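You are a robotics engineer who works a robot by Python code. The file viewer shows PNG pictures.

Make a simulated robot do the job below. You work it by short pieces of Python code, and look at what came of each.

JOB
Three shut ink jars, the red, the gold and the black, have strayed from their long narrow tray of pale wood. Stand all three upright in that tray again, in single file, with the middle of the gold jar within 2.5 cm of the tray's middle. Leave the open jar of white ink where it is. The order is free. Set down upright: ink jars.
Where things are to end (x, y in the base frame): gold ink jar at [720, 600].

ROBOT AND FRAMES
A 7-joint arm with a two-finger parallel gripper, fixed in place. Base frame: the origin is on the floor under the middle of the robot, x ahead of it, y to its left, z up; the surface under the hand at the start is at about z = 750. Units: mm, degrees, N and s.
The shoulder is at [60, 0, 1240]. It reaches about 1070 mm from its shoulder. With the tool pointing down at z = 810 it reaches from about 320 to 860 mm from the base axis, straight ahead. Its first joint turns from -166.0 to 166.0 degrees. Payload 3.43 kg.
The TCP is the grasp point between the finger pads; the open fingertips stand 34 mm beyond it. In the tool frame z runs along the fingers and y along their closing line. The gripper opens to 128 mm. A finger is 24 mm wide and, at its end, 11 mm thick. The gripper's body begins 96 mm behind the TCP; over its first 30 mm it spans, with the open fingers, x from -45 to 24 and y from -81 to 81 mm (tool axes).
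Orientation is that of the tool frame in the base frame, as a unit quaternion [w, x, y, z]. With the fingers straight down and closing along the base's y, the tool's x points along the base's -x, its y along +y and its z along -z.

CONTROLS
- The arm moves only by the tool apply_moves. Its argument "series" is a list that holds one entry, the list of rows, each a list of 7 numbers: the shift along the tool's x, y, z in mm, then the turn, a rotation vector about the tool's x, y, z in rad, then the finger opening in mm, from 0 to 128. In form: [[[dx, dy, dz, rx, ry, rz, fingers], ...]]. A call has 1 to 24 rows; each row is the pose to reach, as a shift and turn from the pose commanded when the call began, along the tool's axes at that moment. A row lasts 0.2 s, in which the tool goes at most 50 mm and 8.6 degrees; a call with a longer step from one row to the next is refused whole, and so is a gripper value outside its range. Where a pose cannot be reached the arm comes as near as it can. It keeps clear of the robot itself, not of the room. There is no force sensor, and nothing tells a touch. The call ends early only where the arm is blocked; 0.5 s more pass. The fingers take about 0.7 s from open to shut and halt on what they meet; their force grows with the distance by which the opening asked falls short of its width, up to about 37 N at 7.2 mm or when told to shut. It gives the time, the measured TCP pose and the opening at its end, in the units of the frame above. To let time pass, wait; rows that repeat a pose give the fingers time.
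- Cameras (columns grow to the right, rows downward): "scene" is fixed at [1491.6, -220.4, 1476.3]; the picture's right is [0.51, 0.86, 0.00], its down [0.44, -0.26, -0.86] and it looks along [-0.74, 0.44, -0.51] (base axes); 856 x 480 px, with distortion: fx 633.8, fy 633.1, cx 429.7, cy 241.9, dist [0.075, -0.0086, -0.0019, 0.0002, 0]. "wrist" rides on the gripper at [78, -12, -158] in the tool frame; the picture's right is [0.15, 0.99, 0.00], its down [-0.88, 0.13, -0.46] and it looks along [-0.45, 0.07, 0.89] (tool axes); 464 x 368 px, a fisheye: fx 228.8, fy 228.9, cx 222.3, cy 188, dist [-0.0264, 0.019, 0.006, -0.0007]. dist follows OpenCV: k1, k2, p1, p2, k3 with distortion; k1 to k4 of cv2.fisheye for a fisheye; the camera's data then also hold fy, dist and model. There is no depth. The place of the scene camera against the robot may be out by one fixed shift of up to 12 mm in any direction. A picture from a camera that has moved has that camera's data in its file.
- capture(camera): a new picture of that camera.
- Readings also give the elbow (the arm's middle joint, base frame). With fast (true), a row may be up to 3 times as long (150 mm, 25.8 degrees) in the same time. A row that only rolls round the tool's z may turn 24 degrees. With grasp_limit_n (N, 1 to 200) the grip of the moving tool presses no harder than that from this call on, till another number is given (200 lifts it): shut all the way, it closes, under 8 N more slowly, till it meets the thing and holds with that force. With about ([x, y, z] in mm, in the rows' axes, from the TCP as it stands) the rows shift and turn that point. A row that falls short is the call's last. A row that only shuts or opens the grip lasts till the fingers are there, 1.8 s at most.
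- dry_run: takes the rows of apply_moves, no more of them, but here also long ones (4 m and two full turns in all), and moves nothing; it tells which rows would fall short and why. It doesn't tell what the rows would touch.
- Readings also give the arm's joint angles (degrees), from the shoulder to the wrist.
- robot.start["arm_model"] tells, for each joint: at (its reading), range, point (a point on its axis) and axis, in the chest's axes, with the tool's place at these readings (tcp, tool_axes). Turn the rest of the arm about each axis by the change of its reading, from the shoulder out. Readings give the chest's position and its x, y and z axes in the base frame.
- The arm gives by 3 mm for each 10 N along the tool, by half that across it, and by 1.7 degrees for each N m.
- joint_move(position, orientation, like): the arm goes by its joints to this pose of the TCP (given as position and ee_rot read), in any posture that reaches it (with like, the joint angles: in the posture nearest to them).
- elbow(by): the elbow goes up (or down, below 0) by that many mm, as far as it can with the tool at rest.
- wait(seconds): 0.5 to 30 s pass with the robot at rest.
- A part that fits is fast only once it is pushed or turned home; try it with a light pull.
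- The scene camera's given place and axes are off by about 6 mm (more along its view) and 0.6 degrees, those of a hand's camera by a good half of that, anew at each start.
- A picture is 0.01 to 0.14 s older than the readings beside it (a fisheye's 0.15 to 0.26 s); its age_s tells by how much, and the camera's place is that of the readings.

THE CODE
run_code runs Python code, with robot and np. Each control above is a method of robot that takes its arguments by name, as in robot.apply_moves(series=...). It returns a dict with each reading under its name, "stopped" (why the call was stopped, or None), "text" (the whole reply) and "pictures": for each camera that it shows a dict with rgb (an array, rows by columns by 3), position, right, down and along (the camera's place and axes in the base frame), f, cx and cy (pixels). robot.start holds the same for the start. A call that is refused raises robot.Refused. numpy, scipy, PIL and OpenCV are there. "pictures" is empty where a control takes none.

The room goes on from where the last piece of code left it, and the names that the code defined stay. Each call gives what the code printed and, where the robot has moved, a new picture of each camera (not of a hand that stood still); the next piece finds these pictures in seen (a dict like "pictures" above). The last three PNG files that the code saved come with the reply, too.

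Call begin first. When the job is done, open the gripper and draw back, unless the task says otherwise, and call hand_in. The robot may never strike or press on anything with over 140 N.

Request:
begin()

```text
The code runs in /workdir/runs/start0.
time_s: 0.0
position: [643.2, -24.6, 1021.3]
ee_rot: [0.0, 0.0, 1.0, 0.0]
finger_gap: 128.1
joint angles: [49.4, 92.1, -87.7, 101.3, -87.5, 91.9, -128.0]
elbow: [374.6, -300.1, 1258.1]
chest position: [60.0, 0.1, 1240.2]
chest axes: [[1.0, 0.0004, 0.0001], [-0.0004, 1.0, 0.0], [-0.0001, 0.0, 1.0]]
at 0 s; pictures: scene, wrist
```

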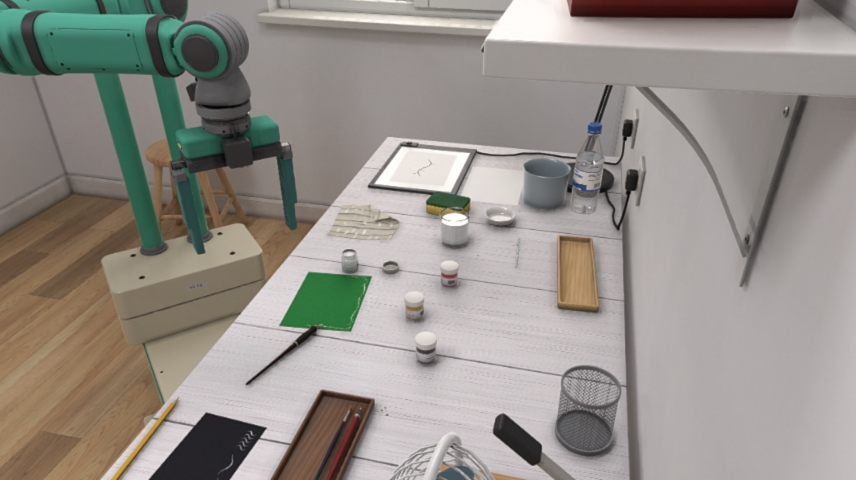

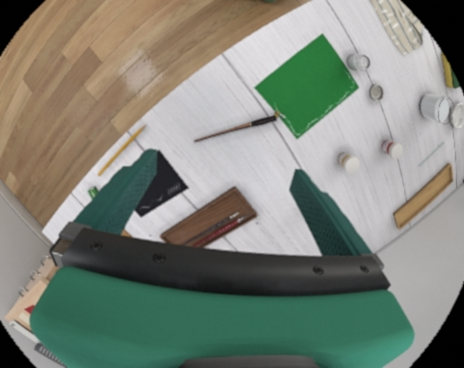

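```python
from PIL import Image
import cv2
s=robot.start
print({k:v for k,v in s.items() if k!='pictures'})
for k,p in s['pictures'].items():
    print(k,{a:b for a,b in p.items() if a!='rgb'})
im=Image.fromarray(s['pictures']['scene']['rgb'])
im.crop((300,150,660,400)).resize((1440,1000),Image.BICUBIC).save('a.png')
im=Image.fromarray(s['pictures']['wrist']['rgb'])
im.resize((464*3,368*3),Image.BICUBIC).save('b.png')
```

```text
{'stopped': None, 'text': 'time_s: 0.0\nposition: [643.2, -24.6, 1021.3]\nee_rot: [0.0, 0.0, 1.0, 0.0]\nfinger_gap: 128.1\njoint angles: [49.4, 92.1, -87.7, 101.3, -87.5, 91.9, -128.0]\nelbow: [374.6, -300.1, 1258.1]\nchest position: [60.0, 0.1, 1240.2]\nchest axes: [[1.0, 0.0004, 0.0001], [-0.0004, 1.0, 0.0], [-0.0001, 0.0, 1.0]]', 'time_s': 0.0, 'position': [643.2, -24.6, 1021.3], 'ee_rot': [0.0, 0.0, 1.0, 0.0], 'finger_gap': 128.1, 'joint angles': [49.4, 92.1, -87.7, 101.3, -87.5, 91.9, -128.0], 'elbow': [374.6, -300.1, 1258.1], 'chest position': [60.0, 0.1, 1240.2], 'chest axes': [[1.0, 0.0004, 0.0001], [-0.0004, 1.0, 0.0], [-0.0001, 0.0, 1.0]], 'arm_model': {'at': [49.36, 92.1, -87.67, 101.26, -87.48, 91.88, -128.04], 'range': [[-164.0, 164.0], [-84.0, 124.0], [-147.0, 147.0], [2.0, 147.0], [-164.0, 164.0], [-115.0, 115.0], [-172.0, 172.0]], 'point': [[0.1, 0.1, 100.2], [0.1, 0.1, 0.2], [84.9, -98.8, 4.9], [313.6, -303.1, 17.8], [421.4, -231.0, 23.6], [582.8, -24.6, 32.1], [582.8, -24.6, -37.9]], 'axis': [[-0.0001, 0.0, -1.0], [-0.7589, -0.6513, 0.0001], [0.6508, -0.7583, 0.0367], [-0.0547, 0.0013, 0.9985], [0.6157, 0.7873, 0.0327], [-0.7878, 0.616, 0.0], [-0.0001, 0.0, -1.0]], 'slides': [False, False, False, False, False, False, False], 'tcp': [582.8, -24.6, -218.9], 'tool_axes': [[-1.0, -0.0004, 0.0001], [-0.0004, 1.0, 0.0], [-0.0001, 0.0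, -1.0]]}}
scene {'position': array([1491.6, -220.4, 1476.3]), 'right': array([0.5083, 0.8612, 0.    ]), 'down': array([ 0.437 , -0.2579, -0.8617]), 'along': array([-0.7421,  0.438 , -0.5074]), 'f': 633.8, 'cx': 429.7, 'cy': 241.9, 'fy': 633.1, 'dist': array([ 0.075 , -0.0086, -0.0019,  0.0002,  0.    ]), 'model': 'radial', 'age_s': 0.088}
wrist {'position': array([ 564.2,  -35.4, 1178.3]), 'right': array([-1.465e-01,  9.892e-01, -2.000e-04]), 'down': array([0.88  , 0.1304, 0.4566]), 'along': array([ 0.4517,  0.0667, -0.8897]), 'f': 228.8, 'cx': 222.3, 'cy': 188.0, 'fy': 228.9, 'dist': array([-0.0264,  0.019 ,  0.006 , -0.0007]), 'model': 'fisheye', 'age_s': 0.214}
at 0 s; pictures: a.png, b.png
```

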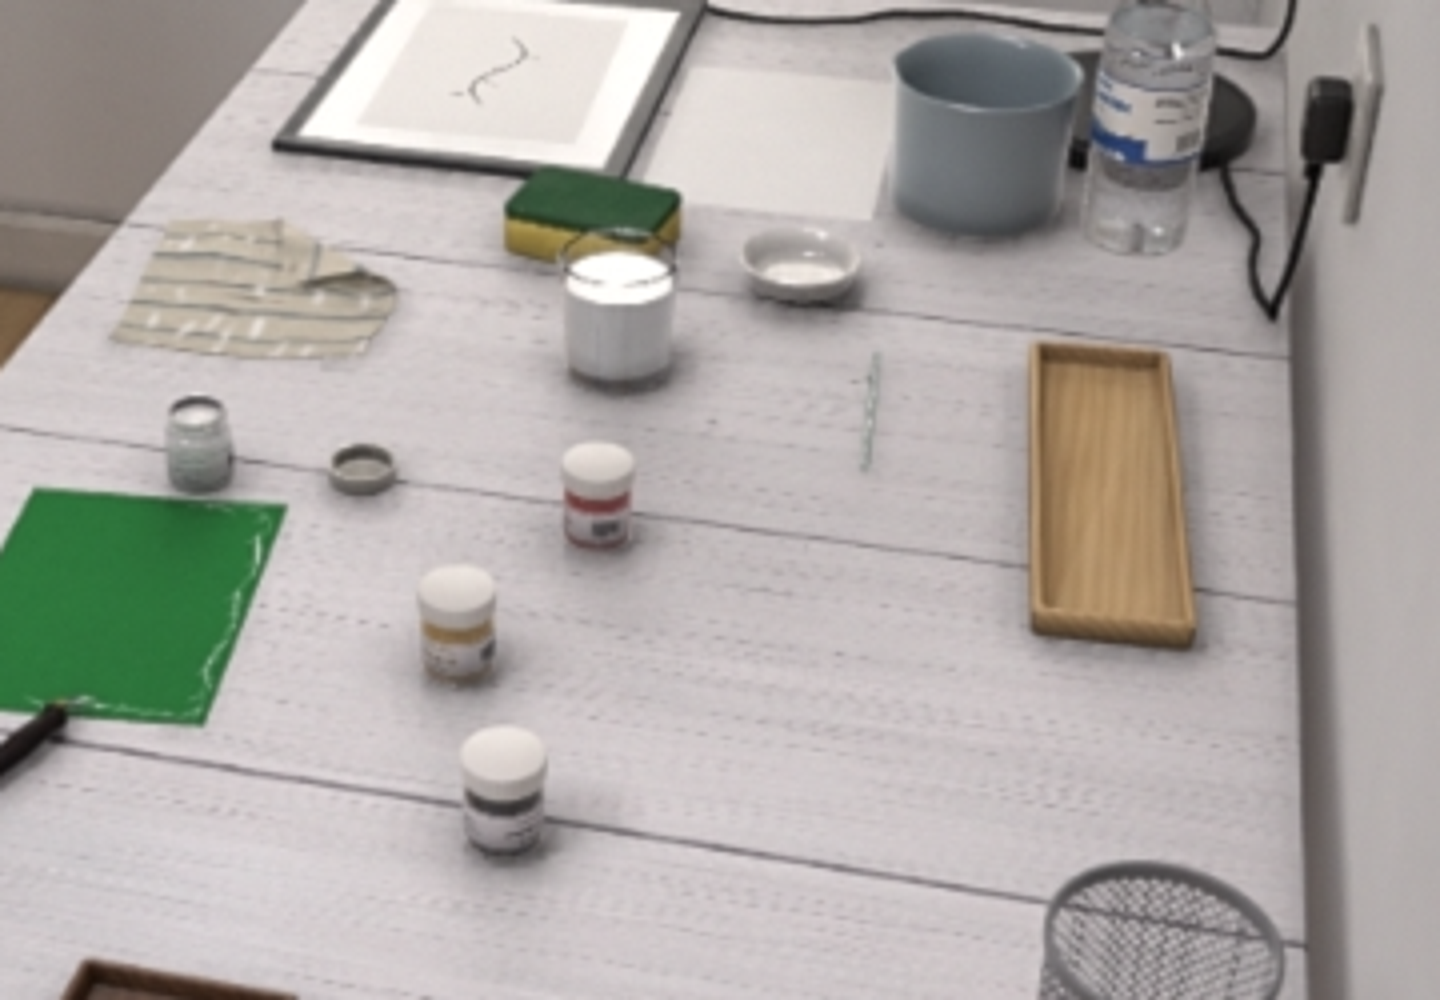

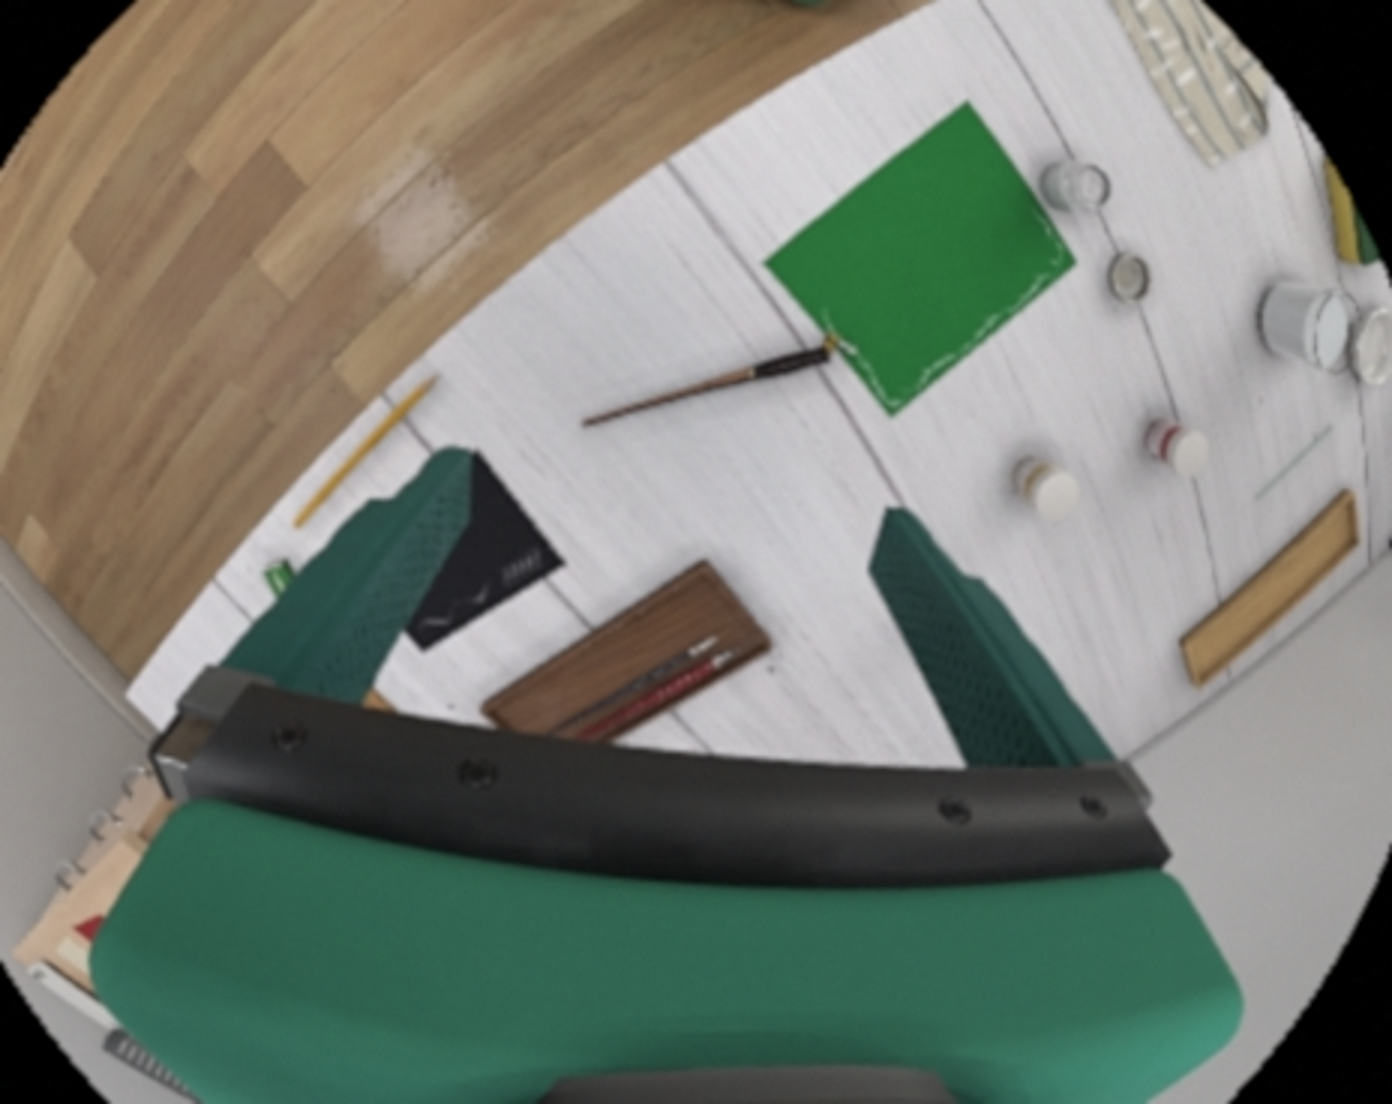

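```python
from scipy.spatial.transform import Rotation as Rot
def ray(p,u,v):
    K=np.array([[p['f'],0,p['cx']],[0,p['fy'],p['cy']],[0,0,1.]])
    pt=np.array([[[u,v]]],float)
    if p['model']=='fisheye':
        x,y=cv2.fisheye.undistortPoints(pt,K,np.array(p['dist'],float))[0,0]
    else:
        x,y=cv2.undistortPoints(pt,K,np.array(p['dist'],float))[0,0]
    d=x*np.array(p['right'])+y*np.array(p['down'])+np.array(p['along'])
    return np.array(p['position'],float),d/np.linalg.norm(d)
def onz(p,u,v,z):
    o,d=ray(p,u,v); return o+d*(z-o[2])/d[2]
def proj(p,X):
    X=np.atleast_2d(np.array(X,float))-p['position']
    c=np.stack([X@p['right'],X@p['down'],X@p['along']],1)
    K=np.array([[p['f'],0,p['cx']],[0,p['fy'],p['cy']],[0,0,1.]])
    if p['model']=='fisheye':
        return cv2.fisheye.projectPoints(c[None],np.zeros(3),np.zeros(3),K,np.array(p['dist'],float))[0][0]
    return cv2.projectPoints(c,np.zeros(3),np.zeros(3),K,np.array(p['dist'],float))[0][:,0]
def tri(rs):
    A=np.zeros((3,3));b=np.zeros(3)
    for o,d in rs:
        M=np.eye(3)-np.outer(d,d);A+=M;b+=M@o
    X=np.linalg.solve(A,b)
    return X,[float(np.linalg.norm(np.cross(X-o,d))) for o,d in rs]
np.set_printoptions(precision=1,suppress=True)
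S0=s['pictures']['scene'];W0=s['pictures']['wrist']
def a2(u,v): return 300+(u+.5)/4-.5,150+(v+.5)/4-.5
def b2(u,v): return (u+.5)/3-.5,(v+.5)/3-.5
for n,a,b in [('red',(598,462),(1187,452)),('gold',(457,587),(1055,494)),('card',(286,506),(1075,263)),('card2',(204,724),(892,416)),('tray near-left',(1032,618),(1181,645)),('tray far-left',(1033,345),(1348,490))]:
    print(n,tri([ray(S0,*a2(*a)),ray(W0,*b2(*b))]))
for n,a,z in [('black',(503,750),795),('red',(598,462),795),('gold',(457,587),795),('t1',(1032,618),765),('t2',(1195,628),765),('t3',(1168,352),765),('t4',(1033,345),765),('wall',(1290,300),750),('wall',(1305,900),750),('glass',(620,365),750),('open',(198,475),750),('bottle',(1135,235),750),('pot',(980,200),750)]:
    print(n,onz(S0,*a2(*a),z))
print('mesh',onz(S0,585,432,750))
```

```text
red (array([611.3, 342.1, 807. ]), [1.8372771475448473, 1.8372771475448664])
gold (array([664.6, 234.5, 805.9]), [0.3078952469215433, 0.3078952469215214])
card (array([514.6, 221.5, 770.6]), [2.5402265157688686, 2.540226515768772])
card2 (array([646.4, 118. , 764.4]), [3.929947635861421, 3.929947635861391])
tray near-left (array([783.8, 472.7, 772. ]), [2.9314015703799283, 2.9314015703797125])
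tray far-left (array([595.2, 632.2, 774.9]), [6.436315287681156, 6.436315287681005])
black [764.3 200.4 795. ]
red [593.6 354.6 795. ]
gold [651.4 241.6 795. ]
t1 [774.1 483.7 765. ]
t2 [818.6 544.1 765. ]
t3 [618.6 713.4 765. ]
t4 [574.5 654.4 765. ]
wall [590.7 836.5 750. ]
wall [967.5 465.5 750. ]
glass [454.1 457.5 750. ]
open [437.9 204.4 750. ]
bottle [481.8 816.  750. ]
pot [395.5 765.2 750. ]
mesh [1026.9  321.7  750. ]
at 0 s; pictures: none, as the robot has not moved
```

```python
n=np.array([0.702,0.712,0]);n/=np.linalg.norm(n); t=np.array([n[1],-n[0],0])
def onplane(p,u,v,nn,dd):
    o,d=ray(p,u,v); return o+d*(dd-o@nn)/(d@nn)
for nm,uv in [('br top',(800,100)),('br bot',(742,285)),('socket',(640,180))]:
    X=onplane(S0,*uv,n,1012);print(nm,X,X@n,X@t)
print('cam',S0['position']@n,S0['position']@t)
for z in (1150,1200,1250,1280):
  for uv in [(484,75),(856,97),(640,88)]:
    X=onz(S0,*uv,z);print(z,uv,X,X@n,X@t)
print(np.array([720,600,0])@n,np.array([720,600,0])@t)
Image.fromarray(S0['rgb']).resize((1712,960),Image.BICUBIC).save('a.png')
```

```text
br top [1280.2  159.  1352.9] 1012.0 799.9994923084762
br bot [1280.5  158.6 1220.4] 1012.0 800.4647401410782
socket [724.4 707.  949.1] 1012.0 19.43302361761563
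cam 890.290583681561 1216.8933382215323
1150 (484, 75) [ 550.2  449.6 1150. ] 706.4407726136317 76.08131194647169
1150 (856, 97) [ 969.6  863.5 1150. ] 1295.5958982452137 84.17317457157014
1150 (640, 88) [ 753.8  627.4 1150. ] 976.0036575817649 96.3394267823516
1200 (484, 75) [ 694.4  347.  1200. ] 734.6126713368816 250.8916132451325
1200 (856, 97) [1049.6  697.4 1200. ] 1233.489659421485 257.74353369660275
1200 (640, 88) [ 866.9  497.5 1200. ] 962.8695671894566 268.04551189408636
1250 (484, 75) [ 838.7  244.3 1250. ] 762.7845700601315 425.7019145437934
1250 (856, 97) [1129.5  531.3 1250. ] 1171.3834205977564 431.3138928216353
1250 (640, 88) [ 979.9  367.6 1250. ] 949.7354767971483 439.751597005821
1280 (484, 75) [ 925.2  182.7 1280. ] 779.6877092940816 530.5880953229901
1280 (856, 97) [1177.5  431.7 1280. ] 1134.1196773035192 535.4561082966547
1280 (640, 88) [1047.8  289.6 1280. ] 941.8550225617632 542.775248072862
932.7575348545539 91.4515236180095
at 0 s; pictures: a.png
```

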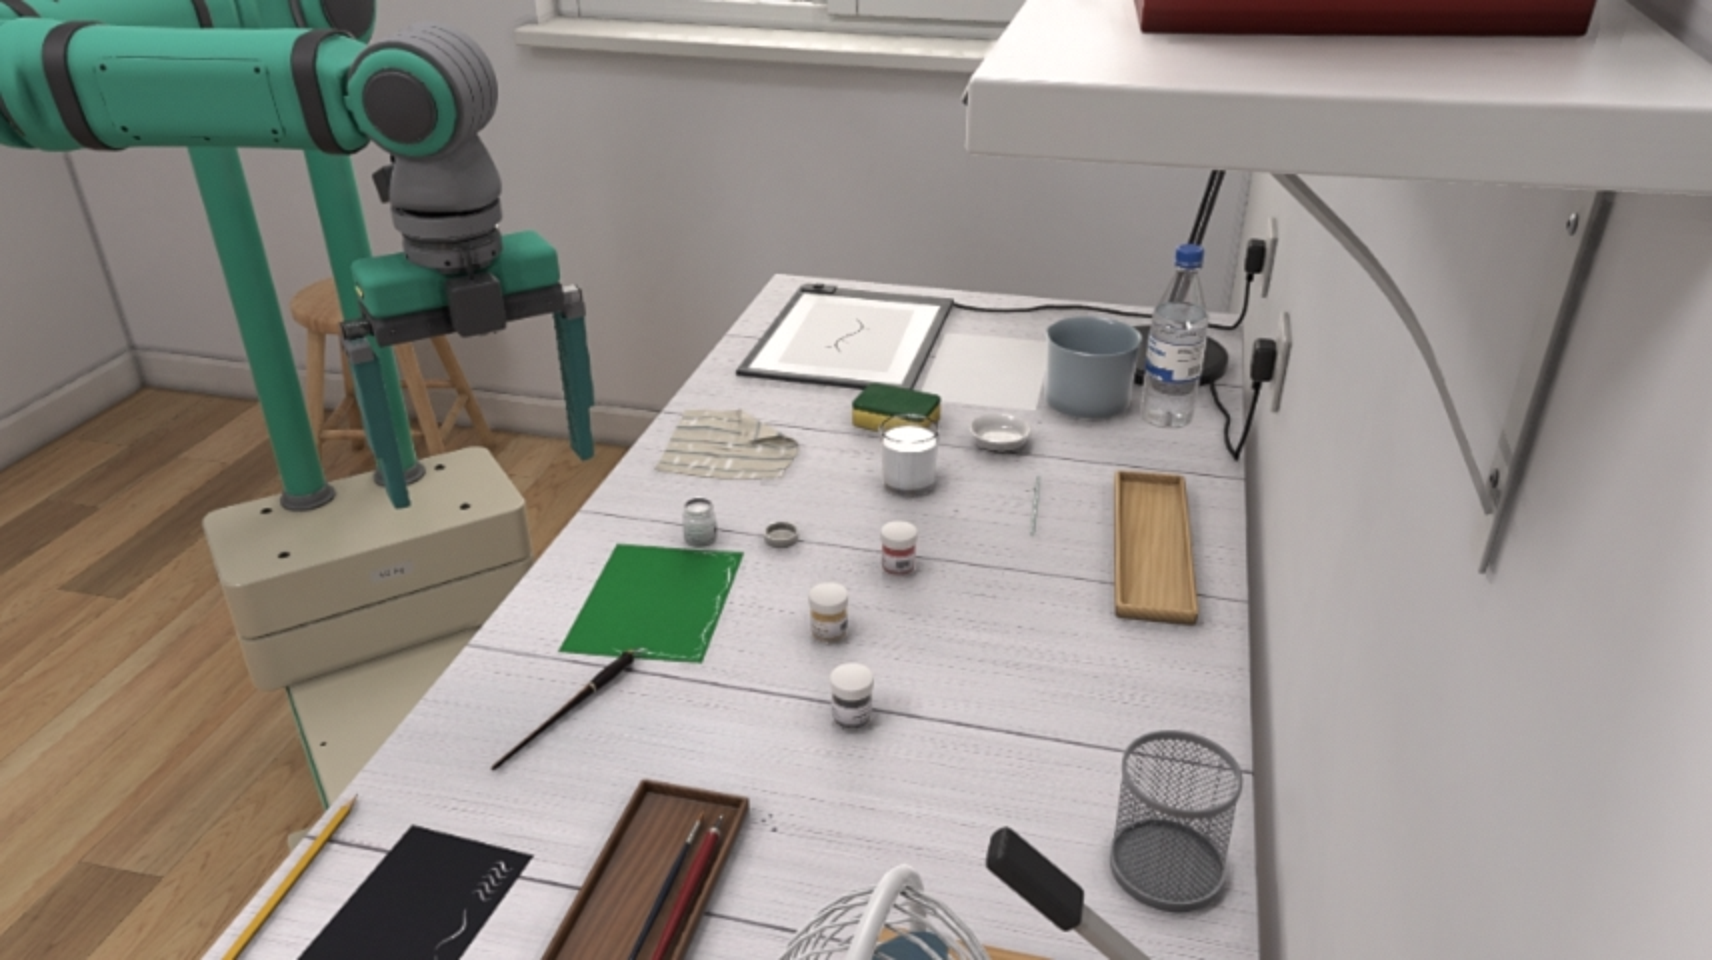

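```python
Z=np.array([0,0,1.])
def q2R(q): return Rot.from_quat([q[1],q[2],q[3],q[0]]).as_matrix()
def ori(yaw,tilt):
    y=np.radians(yaw);a=np.radians(tilt)
    nn=np.array([np.cos(y),np.sin(y),0])
    z=-Z*np.cos(a)+nn*np.sin(a); x=-nn*np.cos(a)-Z*np.sin(a)
    return np.stack([x,np.cross(z,x),z],1)
cmd={'p':np.array(s['position']),'R':q2R(s['ee_rot']),'g':128.}
def row(p,R,g):
    d=cmd['R'].T@(np.array(p,float)-cmd['p']); r=Rot.from_matrix(cmd['R'].T@R).as_rotvec()
    return [float(v) for v in (*d,*r,g)]
def go(p=None,R=None,g=None,step=30,ang=6,hold=1,**kw):
    p=cmd['p'] if p is None else np.array(p,float); R=cmd['R'] if R is None else R; g=cmd['g'] if g is None else g
    p0,R0=cmd['p'].copy(),cmd['R'].copy()
    rv=Rot.from_matrix(R0.T@R).as_rotvec()
    N=max(1,int(np.ceil(max(np.linalg.norm(p-p0)/step,np.degrees(np.linalg.norm(rv))/ang))))
    wp=[(p0+(p-p0)*k/N,R0@Rot.from_rotvec(rv*k/N).as_matrix()) for k in range(1,N+1)]
    wp+=[wp[-1]]*hold
    while wp:
        ch,wp=wp[:24],wp[24:]
        r=robot.apply_moves(series=[[row(a,b,g) for a,b in ch]],**kw)
        cmd['p'],cmd['R'],cmd['g']=ch[-1][0],ch[-1][1],g
        if r['stopped']:
            print('STOPPED',r['text']); cmd['p']=np.array(r['position']);cmd['R']=q2R(r['ee_rot']); raise RuntimeError('stopped')
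    e=np.degrees(Rot.from_matrix(q2R(r['ee_rot'])@R.T).as_rotvec())
    print('pos',r['position'],'err',np.array(r['position'])-p,'ang',e,'gap',r['finger_gap'],'J',r['joint angles'],'elbow',r['elbow'])
    return r
for tilt in (10,20,25,30,35):
  for dt in (-80,0,80):
    P=np.array([720,600,805])+t*dt
    r=robot.dry_run(series=[[row([650,250,950],ori(45,tilt),128),row(P+Z*70,ori(45,tilt),128),row(P,ori(45,tilt),128)]])
    print(tilt,dt,r['text'])
```

```text
10 -80 would fall short: row 2, 3 (row 2: joint 7 at its end (1 is at the shoulder); short by 38.0 mm and 0.0 degrees; no clear posture reaches the last pose from here)
10 0 would fall short: row 2, 3 (row 2: joint 7 at its end (1 is at the shoulder); short by 41.0 mm and 0.0 degrees; no clear posture reaches the last pose from here)
10 80 would fall short: row 2, 3 (row 2: joint 7 at its end (1 is at the shoulder); short by 62.0 mm and 0.0 degrees; no clear posture reaches the last pose from here)
20 -80 would fall short: row 3 (row 3: joint 7 at its end (1 is at the shoulder); short by 20.0 mm and 0.0 degrees; no clear posture reaches the last pose from here; it does with the tool turned by [21.0, -21.0, 0.0] degrees about the base axes)
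20 0 would fall short: row 3 (row 3: joint 7 at its end (1 is at the shoulder); short by 22.0 mm and 0.0 degrees; no clear posture reaches the last pose from here; it does with the tool turned by [21.0, -21.0, 0.0] degrees about the base axes)
20 80 would fall short: row 2, 3 (row 2: joint 7 at its end (1 is at the shoulder); short by 10.0 mm and 0.0 degrees; no clear posture reaches the last pose from here; it does with the tool turned by [21.0, -21.0, 0.0] degrees about the base axes)
25 -80 every row is in reach
25 0 every row is in reach
25 80 would fall short: row 3 (row 3: joint 7 at its end (1 is at the shoulder); short by 9.0 mm and 0.0 degrees; another posture of the arm reaches the last pose)
30 -80 every row is in reach
30 0 every row is in reach
30 80 every row is in reach
35 -80 every row is in reach
35 0 every row is in reach
35 80 every row is in reach
at 0 s; pictures: scene, wrist
```

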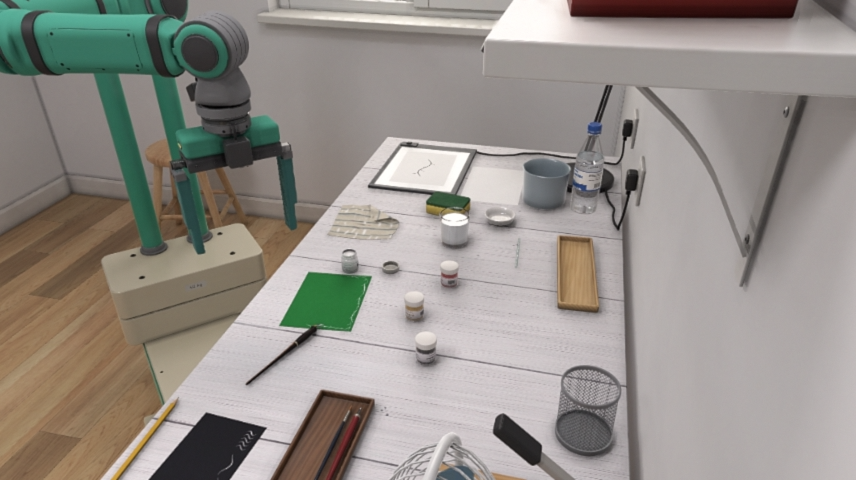

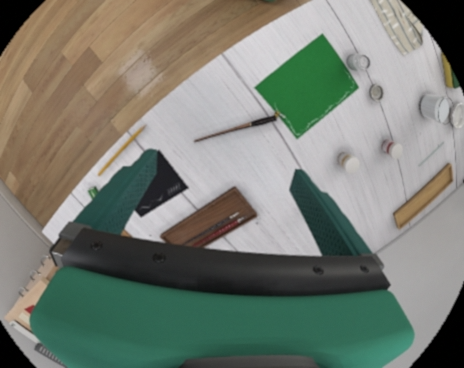

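```python
views=[]
def snap(tag=None):
    robot.wait(seconds=0.5)
    w=robot.capture(camera='wrist')['pictures']['wrist']; sc=robot.capture(camera='scene')['pictures']['scene']
    views.append((w,sc,cmd['p'].copy(),cmd['R'].copy()))
    print('view',len(views)-1)
    return w,sc
def zoom(p,box,k,name):
    im=Image.fromarray(p['rgb']).crop(box); im.resize((im.width*k,im.height*k),Image.BICUBIC).save(name)
R35=ori(45,35)
go([660,250,980],ori(45,20))
w,sc=snap(); zoom(w,(0,0,464,368),3,'a.png')
```

```text
pos [659.6, 250.5, 979.6] err [-0.4  0.5 -0.4] ang [-0.2  0.1  0.2] gap 128.1 J [28.5, 86.6, -90.3, 103.6, -103.6, 73.6, -148.7] elbow [461.2, -169.7, 1212.6]
view 0
at 3 s; pictures: scene, wrist, a.png
```

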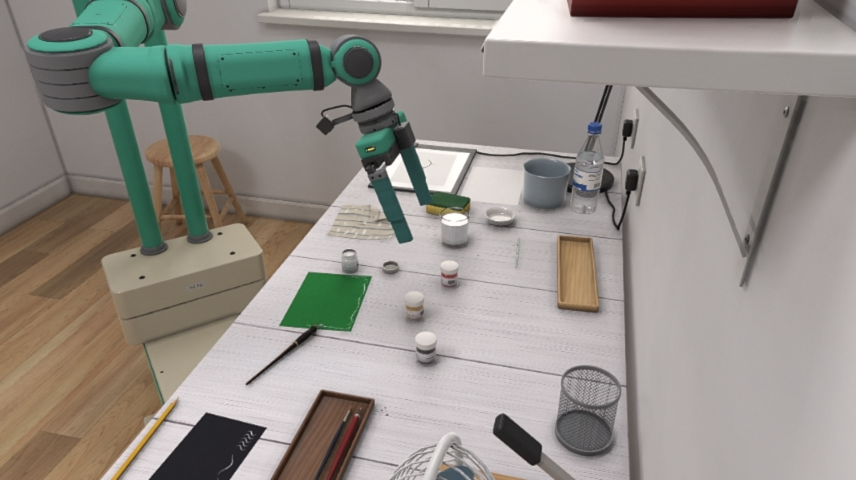

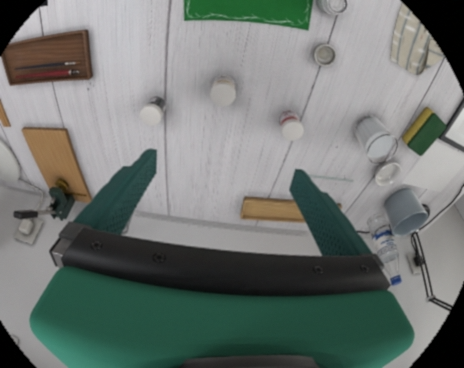

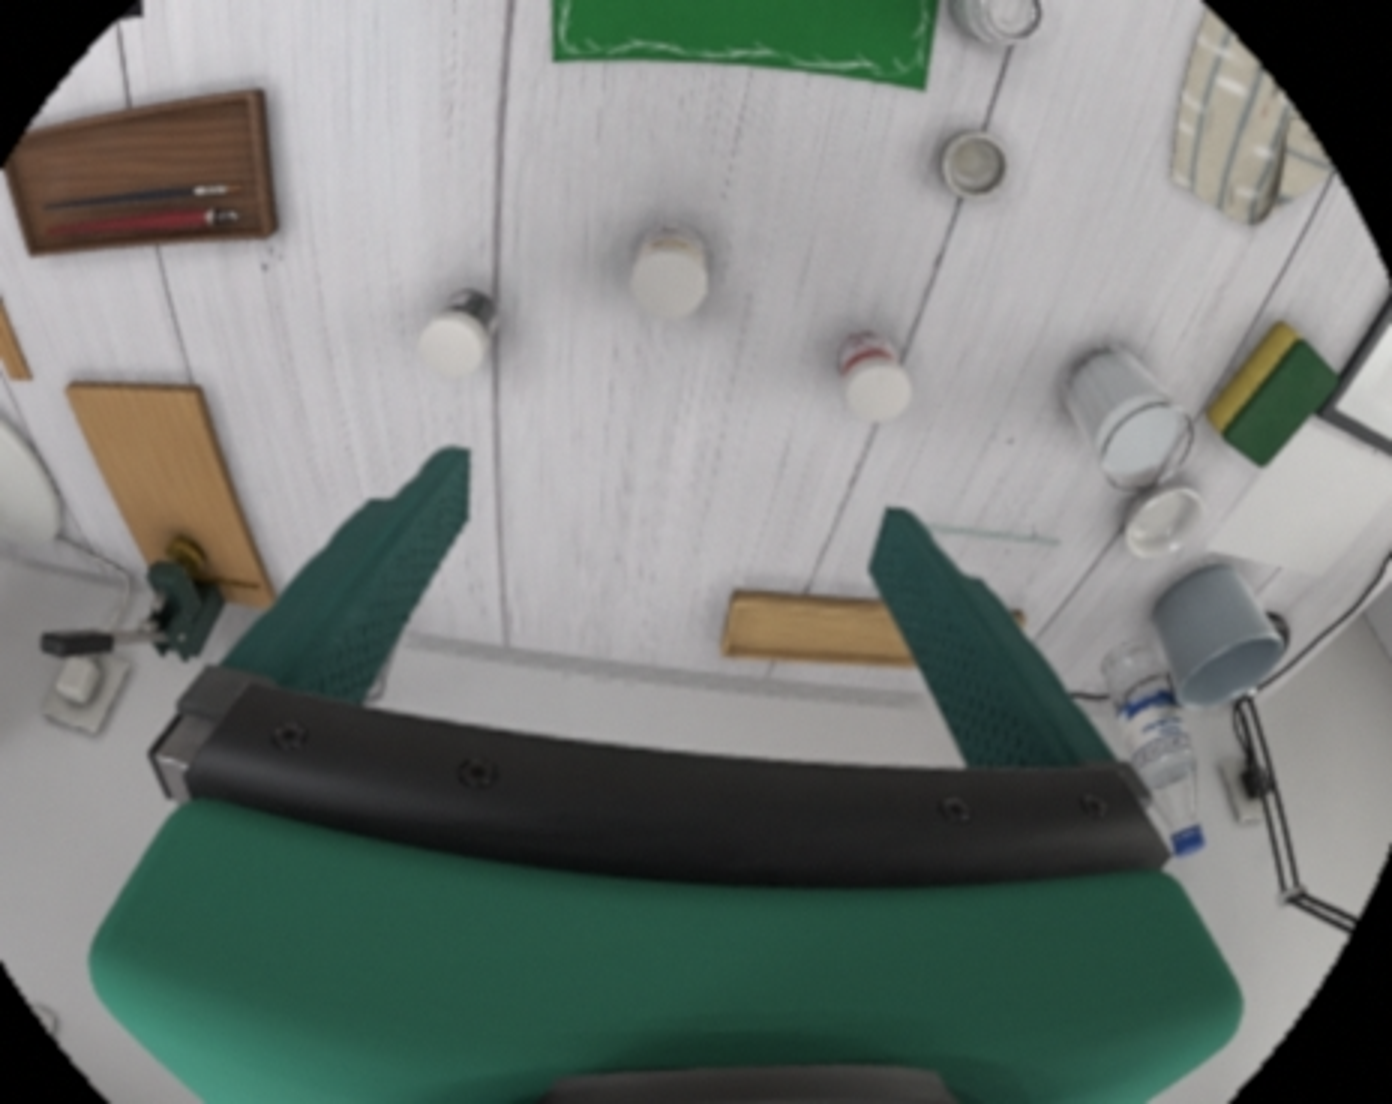

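```python
R30=ori(45,30)
go([620,215,890],R30)
w,sc=snap(); zoom(w,(0,0,464,368),3,'a.png')
go([620,215,940],R30)
go([680,560,930],R30)
go([690,570,870],R30)
w,sc=snap(); zoom(w,(0,0,464,368),3,'b.png')
```

```text
pos [618.3, 215.9, 890.3] err [-1.7  0.9  0.3] ang [ 0.  -0.1  0. ] gap 128.1 J [40.2, 75.9, -98.7, 116.1, -124.0, 63.5, -143.5] elbow [407.7, -240.9, 1127.4]
view 1
pos [619.5, 215.3, 938.0] err [-0.5  0.3 -2. ] ang [ 0.1 -0.2 -0.1] gap 128.1 J [40.0, 80.0, -94.8, 117.8, -118.8, 65.6, -142.9] elbow [412.1, -246.2, 1161.2]
pos [678.8, 561.8, 928.3] err [-1.2  1.8 -1.7] ang [-0.1 -0.  -0.1] gap 128.1 J [-8.3, 80.4, -88.9, 70.4, -117.7, 63.5, -141.3] elbow [478.8, 104.6, 1168.1]
pos [688.5, 571.4, 870.3] err [-1.5  1.4  0.3] ang [-0.1 -0.1 -0.1] gap 128.1 J [-11.3, 76.1, -89.8, 63.7, -119.9, 58.9, -143.8] elbow [465.4, 120.4, 1136.7]
view 2
at 11 s; pictures: scene, wrist, a.png, b.png
```

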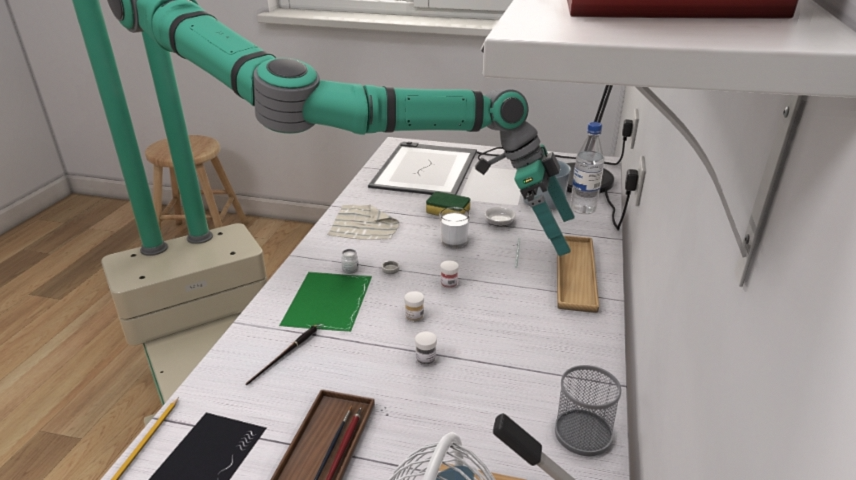

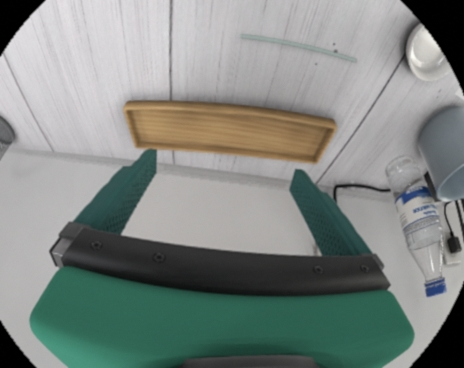

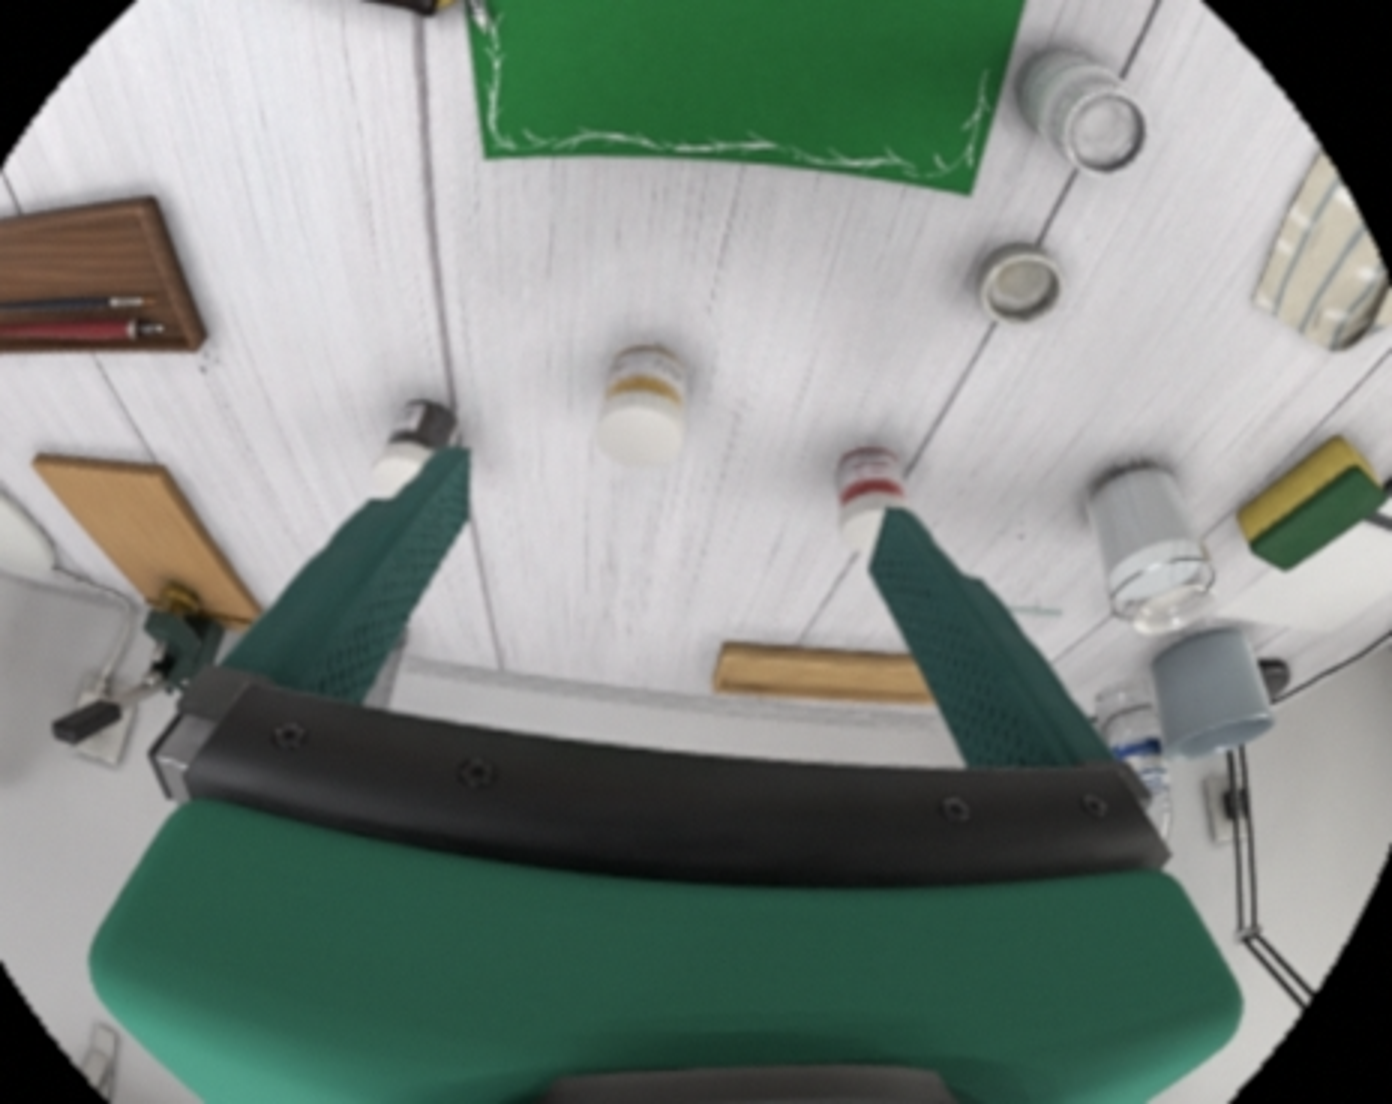

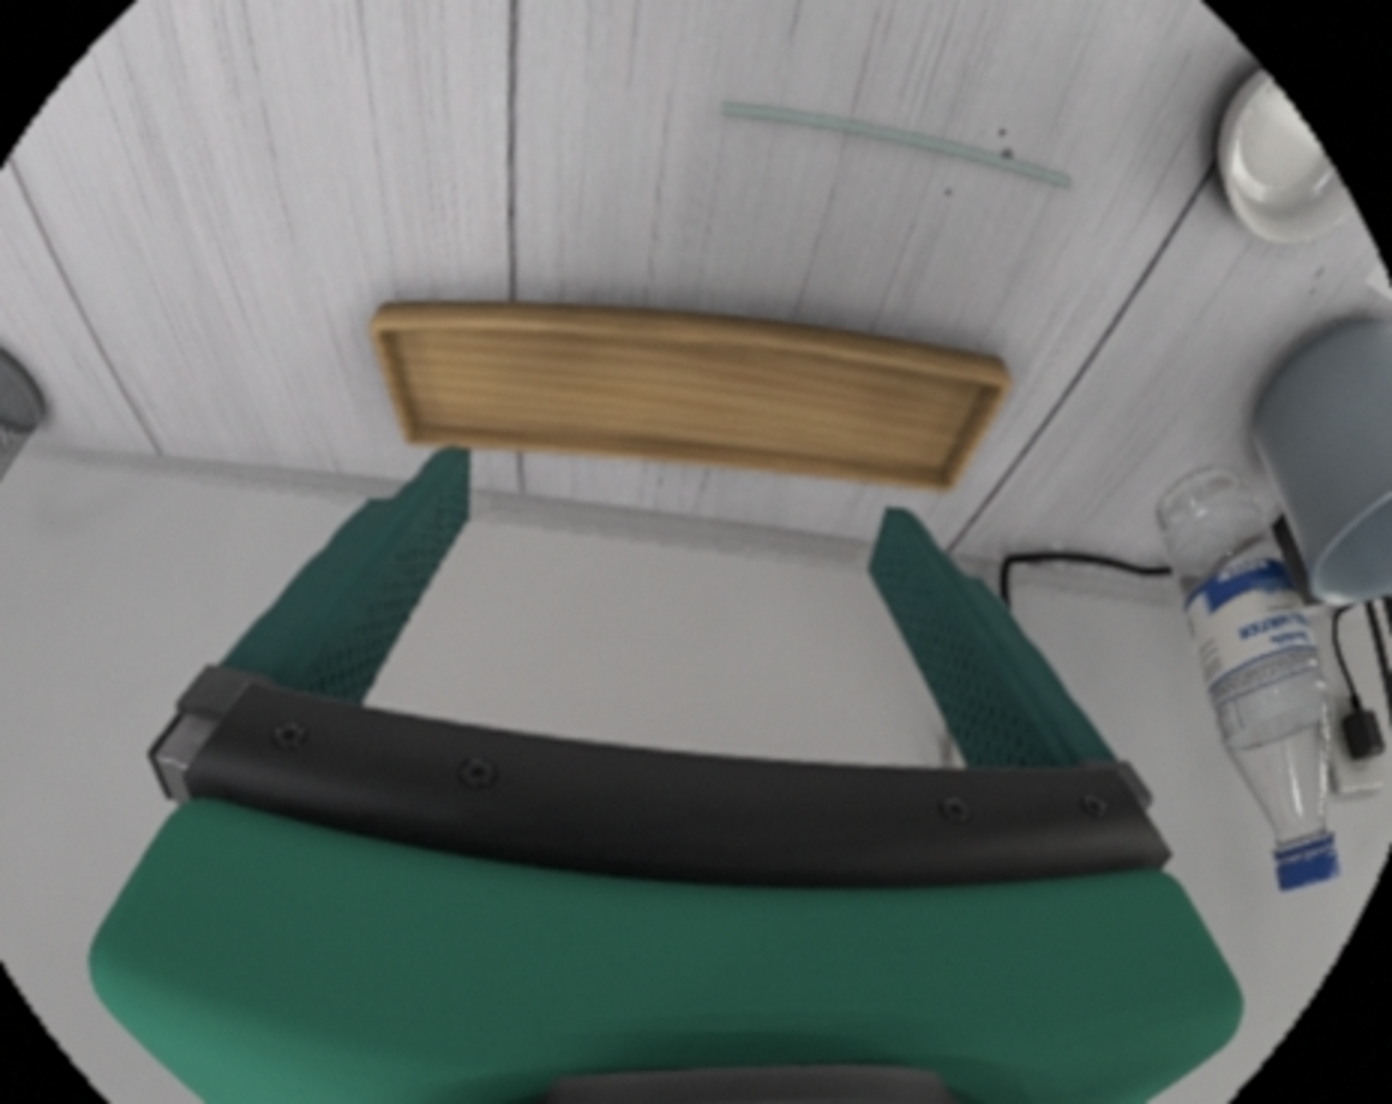

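```python
from scipy.optimize import least_squares
def c2(u,v): return (u+.5)/2-.5,(v+.5)/2-.5
cams={'S':S0,'W':W0,0:views[0][0],1:views[1][0],2:views[2][0]}
obs={
'cA':{'S':a2(286,506),'W':b2(1075,263),0:b2(925,90),1:b2(971,196)},
'cB':{'S':a2(204,724),'W':b2(892,416),0:b2(554,61),1:b2(486,159)},
'cC':{'S':a2(35,489),'W':b2(968,101)},
'cD':{'S':c2(559,651),'W':b2(764,263)},
'gold':{'S':a2(457,587),'W':b2(1055,494),0:b2(669,283),1:b2(641,436)},
'red':{'S':a2(598,462),'W':b2(1187,452),0:b2(878,393)},
'black':{'S':a2(503,750),0:b2(452,346)},
't1':{'S':a2(1032,618),'W':b2(1181,645),0:b2(733,597),1:b2(722,652),2:b2(372,320)},
't2':{'S':a2(1195,628),'W':b2(1198,686),0:b2(722,657),1:b2(714,690),2:b2(407,443)},
't3':{'S':a2(1168,352),2:b2(952,490),'W':b2(1360,543)},
't4':{'S':a2(1033,345),2:b2(1011,379),'W':b2(1350,490)},
'r1':{'S':a2(866,470),'W':b2(1257,497),2:b2(723,107)},
'r2':{'S':a2(877,353),'W':b2(1332,428),0:b2(1058,541),1:b2(1061,611),2:b2(1071,182)},
's1':{0:b2(1010,440),1:b2(1021,536),'S':a2(712,422)},
's2':{0:b2(265,266),1:b2(204,368),'W':b2(772,668),'S':c2(772,822)},
}
def fix(p,e):
    M=np.stack([p['right'],p['down'],p['along']],1)
    q=dict(p);q['position']=p['position']+M@e[:3]
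    M=M@Rot.from_rotvec(np.radians(e[3:])).as_matrix()
    q['right'],q['down'],q['along']=M.T
    return q
def BA():
    global eS,eW,PT
    names=list(obs)
    X0=[tri([ray(cams[c],*uv) for c,uv in obs[k].items()])[0] for k in names]
    def res(x):
        cc={c:fix(p,x[:6] if c=='S' else x[6:12]) for c,p in cams.items()}
        X=dict(zip(names,x[12:].reshape(-1,3)));r=[]
        for k in names:
            for c,uv in obs[k].items(): r+=list((proj(cc[c],X[k])[0]-uv)/0.6)
        r+=list(x[:6]/[7,7,9,.5,.5,.5])+list(x[6:12]/[2.5,2.5,3,.3,.3,.3])
        fl=[X[k][2] for k in ('cA','cB','cC','cD','s1','s2')]; r+=list((np.array(fl)-np.mean(fl))/0.7)
        fl=[X[k][2] for k in ('t1','t2','t3','t4')]; r+=list((np.array(fl)-np.mean(fl))/0.5)
        fl=[X[k][2] for k in ('red','gold','black')]; r+=list((np.array(fl)-np.mean(fl))/0.5)
        return np.array(r)
    o=least_squares(res,np.r_[np.zeros(12),np.ravel(X0)],loss='soft_l1')
    eS,eW=o.x[:6],o.x[6:12];PT=dict(zip(names,o.x[12:].reshape(-1,3)))
    print('rms',np.sqrt(np.mean(o.fun**2)),np.round(eS,2).tolist(),np.round(eW,2).tolist())
    for k in names: print(k,PT[k])
BA()
print('tray c',np.mean([PT[k] for k in('t1','t2','t3','t4')],0),PT['t1']-PT['t4'],PT['t2']-PT['t3'],PT['t2']-PT['t1'])
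w=fix(views[2][0],eW)
for x in (12,-12):
  for y in (-64,64):
    print(x,y,(proj(w,views[2][2]+np.array([-1.5,1.4,.3])+R30@[x,y,34])+.5)*3-.5)
```

```text
rms 0.6596201616737275 [10.35, 11.32, -0.67, 0.01, 0.37, 0.42] [-0.96, -3.13, 0.09, -0.36, 0.27, 0.16]
cA [509.9 241.8 747.2]
cB [650.5 129.6 747.3]
cC [427.9 137.5 747.3]
cD [568.   25.7 747.2]
gold [669.3 250.4 789. ]
red [613.4 363.6 789. ]
black [781.7 208.5 789.1]
t1 [791.9 493.3 757.9]
t2 [839.1 549.9 758.6]
t3 [643.2 718.8 758.5]
t4 [596.4 662.5 758.3]
r1 [637.1 514.5 747.6]
r2 [545.8 593.3 748.3]
s1 [554.5 474.4 746.9]
s2 [859.6  91.7 748. ]
tray c [717.7 606.1 758.3] [ 195.5 -169.2   -0.3] [ 195.9 -168.9    0.2] [47.2 56.7  0.7]
12 -64 [[469.3 457.7]]
12 64 [[885.5 514.7]]
-12 -64 [[467.2 530.3]]
-12 64 [[865.5 581.9]]
at 11 s; pictures: none, as the robot has not moved
```

```python
Pm=views[2][2]+np.array([-1.5,1.4,.3])
tips=[((12,-64,34),b2(469,450)),((-12,-64,34),b2(469,517)),((12,64,34),b2(887,508)),((-12,64,34),b2(869,570))]
def BA():
    global eS,eW,PT
    names=list(obs)
    X0=[tri([ray(cams[c],*uv) for c,uv in obs[k].items()])[0] for k in names]
    def res(x):
        cc={c:fix(p,x[:6] if str(c).startswith('S') else x[6:12]) for c,p in cams.items()}
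        X=dict(zip(names,x[12:].reshape(-1,3)));r=[]
        for k in names:
            for c,uv in obs[k].items(): r+=list((proj(cc[c],X[k])[0]-uv)/0.6)
        for T,uv in tips: r+=list((proj(cc['W'],np.array(s['position'])+q2R(s['ee_rot'])@T)[0]-uv)/1.0)
        r+=list(x[:6]/[7,7,9,.5,.5,.5])+list(x[6:12]/[2.5,2.5,3,.3,.3,.3])
        fl=[X[k][2] for k in ('cA','cB','cC','cD','s1','s2')]; r+=list((np.array(fl)-np.mean(fl))/0.7)
        fl=[X[k][2] for k in ('t1','t2','t3','t4')]; r+=list((np.array(fl)-np.mean(fl))/0.5)
        fl=[X[k][2] for k in ('red','gold','black')]; r+=list((np.array(fl)-np.mean(fl))/0.5)
        return np.array(r)
    o=least_squares(res,np.r_[np.zeros(12),np.ravel(X0)],loss='soft_l1')
    eS,eW=o.x[:6],o.x[6:12];PT=dict(zip(names,o.x[12:].reshape(-1,3)))
    print('rms',np.sqrt(np.mean(o.fun**2)),np.round(eS,2).tolist(),np.round(eW,2).tolist())
    for k in names: print(k,PT[k])
    print('tray c',np.mean([PT[k] for k in('t1','t2','t3','t4')],0))
    for T,uv in tips: print(proj(fix(W0,eW),np.array(s['position'])+q2R(s['ee_rot'])@T)[0]-uv)
BA()
R32=ori(47,32)
G=PT['gold']
go([680,560,930],R32)
go([G[0],G[1],930],R32,g=70)
go([G[0]-8,G[1]-8,850],R32)
w,sc=snap(); zoom(w,(120,40,330,230),6,'a.png'); zoom(sc,(340,200,520,380),6,'b.png')
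```

```text
rms 0.7178159422745491 [8.69, 11.3, -5.24, 0.04, 0.42, 0.46] [-4.73, -1.08, -1.24, -0.28, 0.35, 0.32]
cA [511.8 240.3 749.3]
cB [652.5 127.6 749.4]
cC [429.1 135.7 749.3]
cD [569.2  23.4 749.2]
gold [671.5 248.5 791.3]
red [615.6 361.8 791.3]
black [783.8 206.5 791.4]
t1 [794.2 491.3 760. ]
t2 [841.5 547.9 760.7]
t3 [645.6 717.5 760.6]
t4 [598.6 661.2 760.4]
r1 [639.3 512.6 749.9]
r2 [548.1 591.5 751. ]
s1 [556.7 473.1 749.1]
s2 [861.2  89.5 749.9]
tray c [720.  604.5 760.4]
[ 0.5 -0.3]
[-0.2  1.5]
[-1.1 -1. ]
[-1.6  0.7]
pos [680.8, 558.6, 929.2] err [ 0.8 -1.4 -0.8] ang [ 0.1  0.1 -0. ] gap 128.1 J [-6.8, 79.8, -89.0, 72.7, -118.8, 61.4, -142.3] elbow [479.2, 89.2, 1165.7]
pos [668.7, 250.1, 928.7] err [-2.8  1.6 -1.3] ang [0.2 0.1 0.2] gap 70.3 J [34.5, 78.8, -94.1, 107.8, -117.6, 61.4, -149.0] elbow [434.5, -208.4, 1151.9]
pos [660.5, 240.3, 848.6] err [-3.  -0.2 -1.4] ang [0.2 0.1 0.2] gap 70.3 J [36.1, 72.8, -99.9, 105.9, -124.6, 57.0, -149.8] elbow [414.4, -211.4, 1104.6]
view 3
at 17 s; pictures: scene, wrist, a.png, b.png
```

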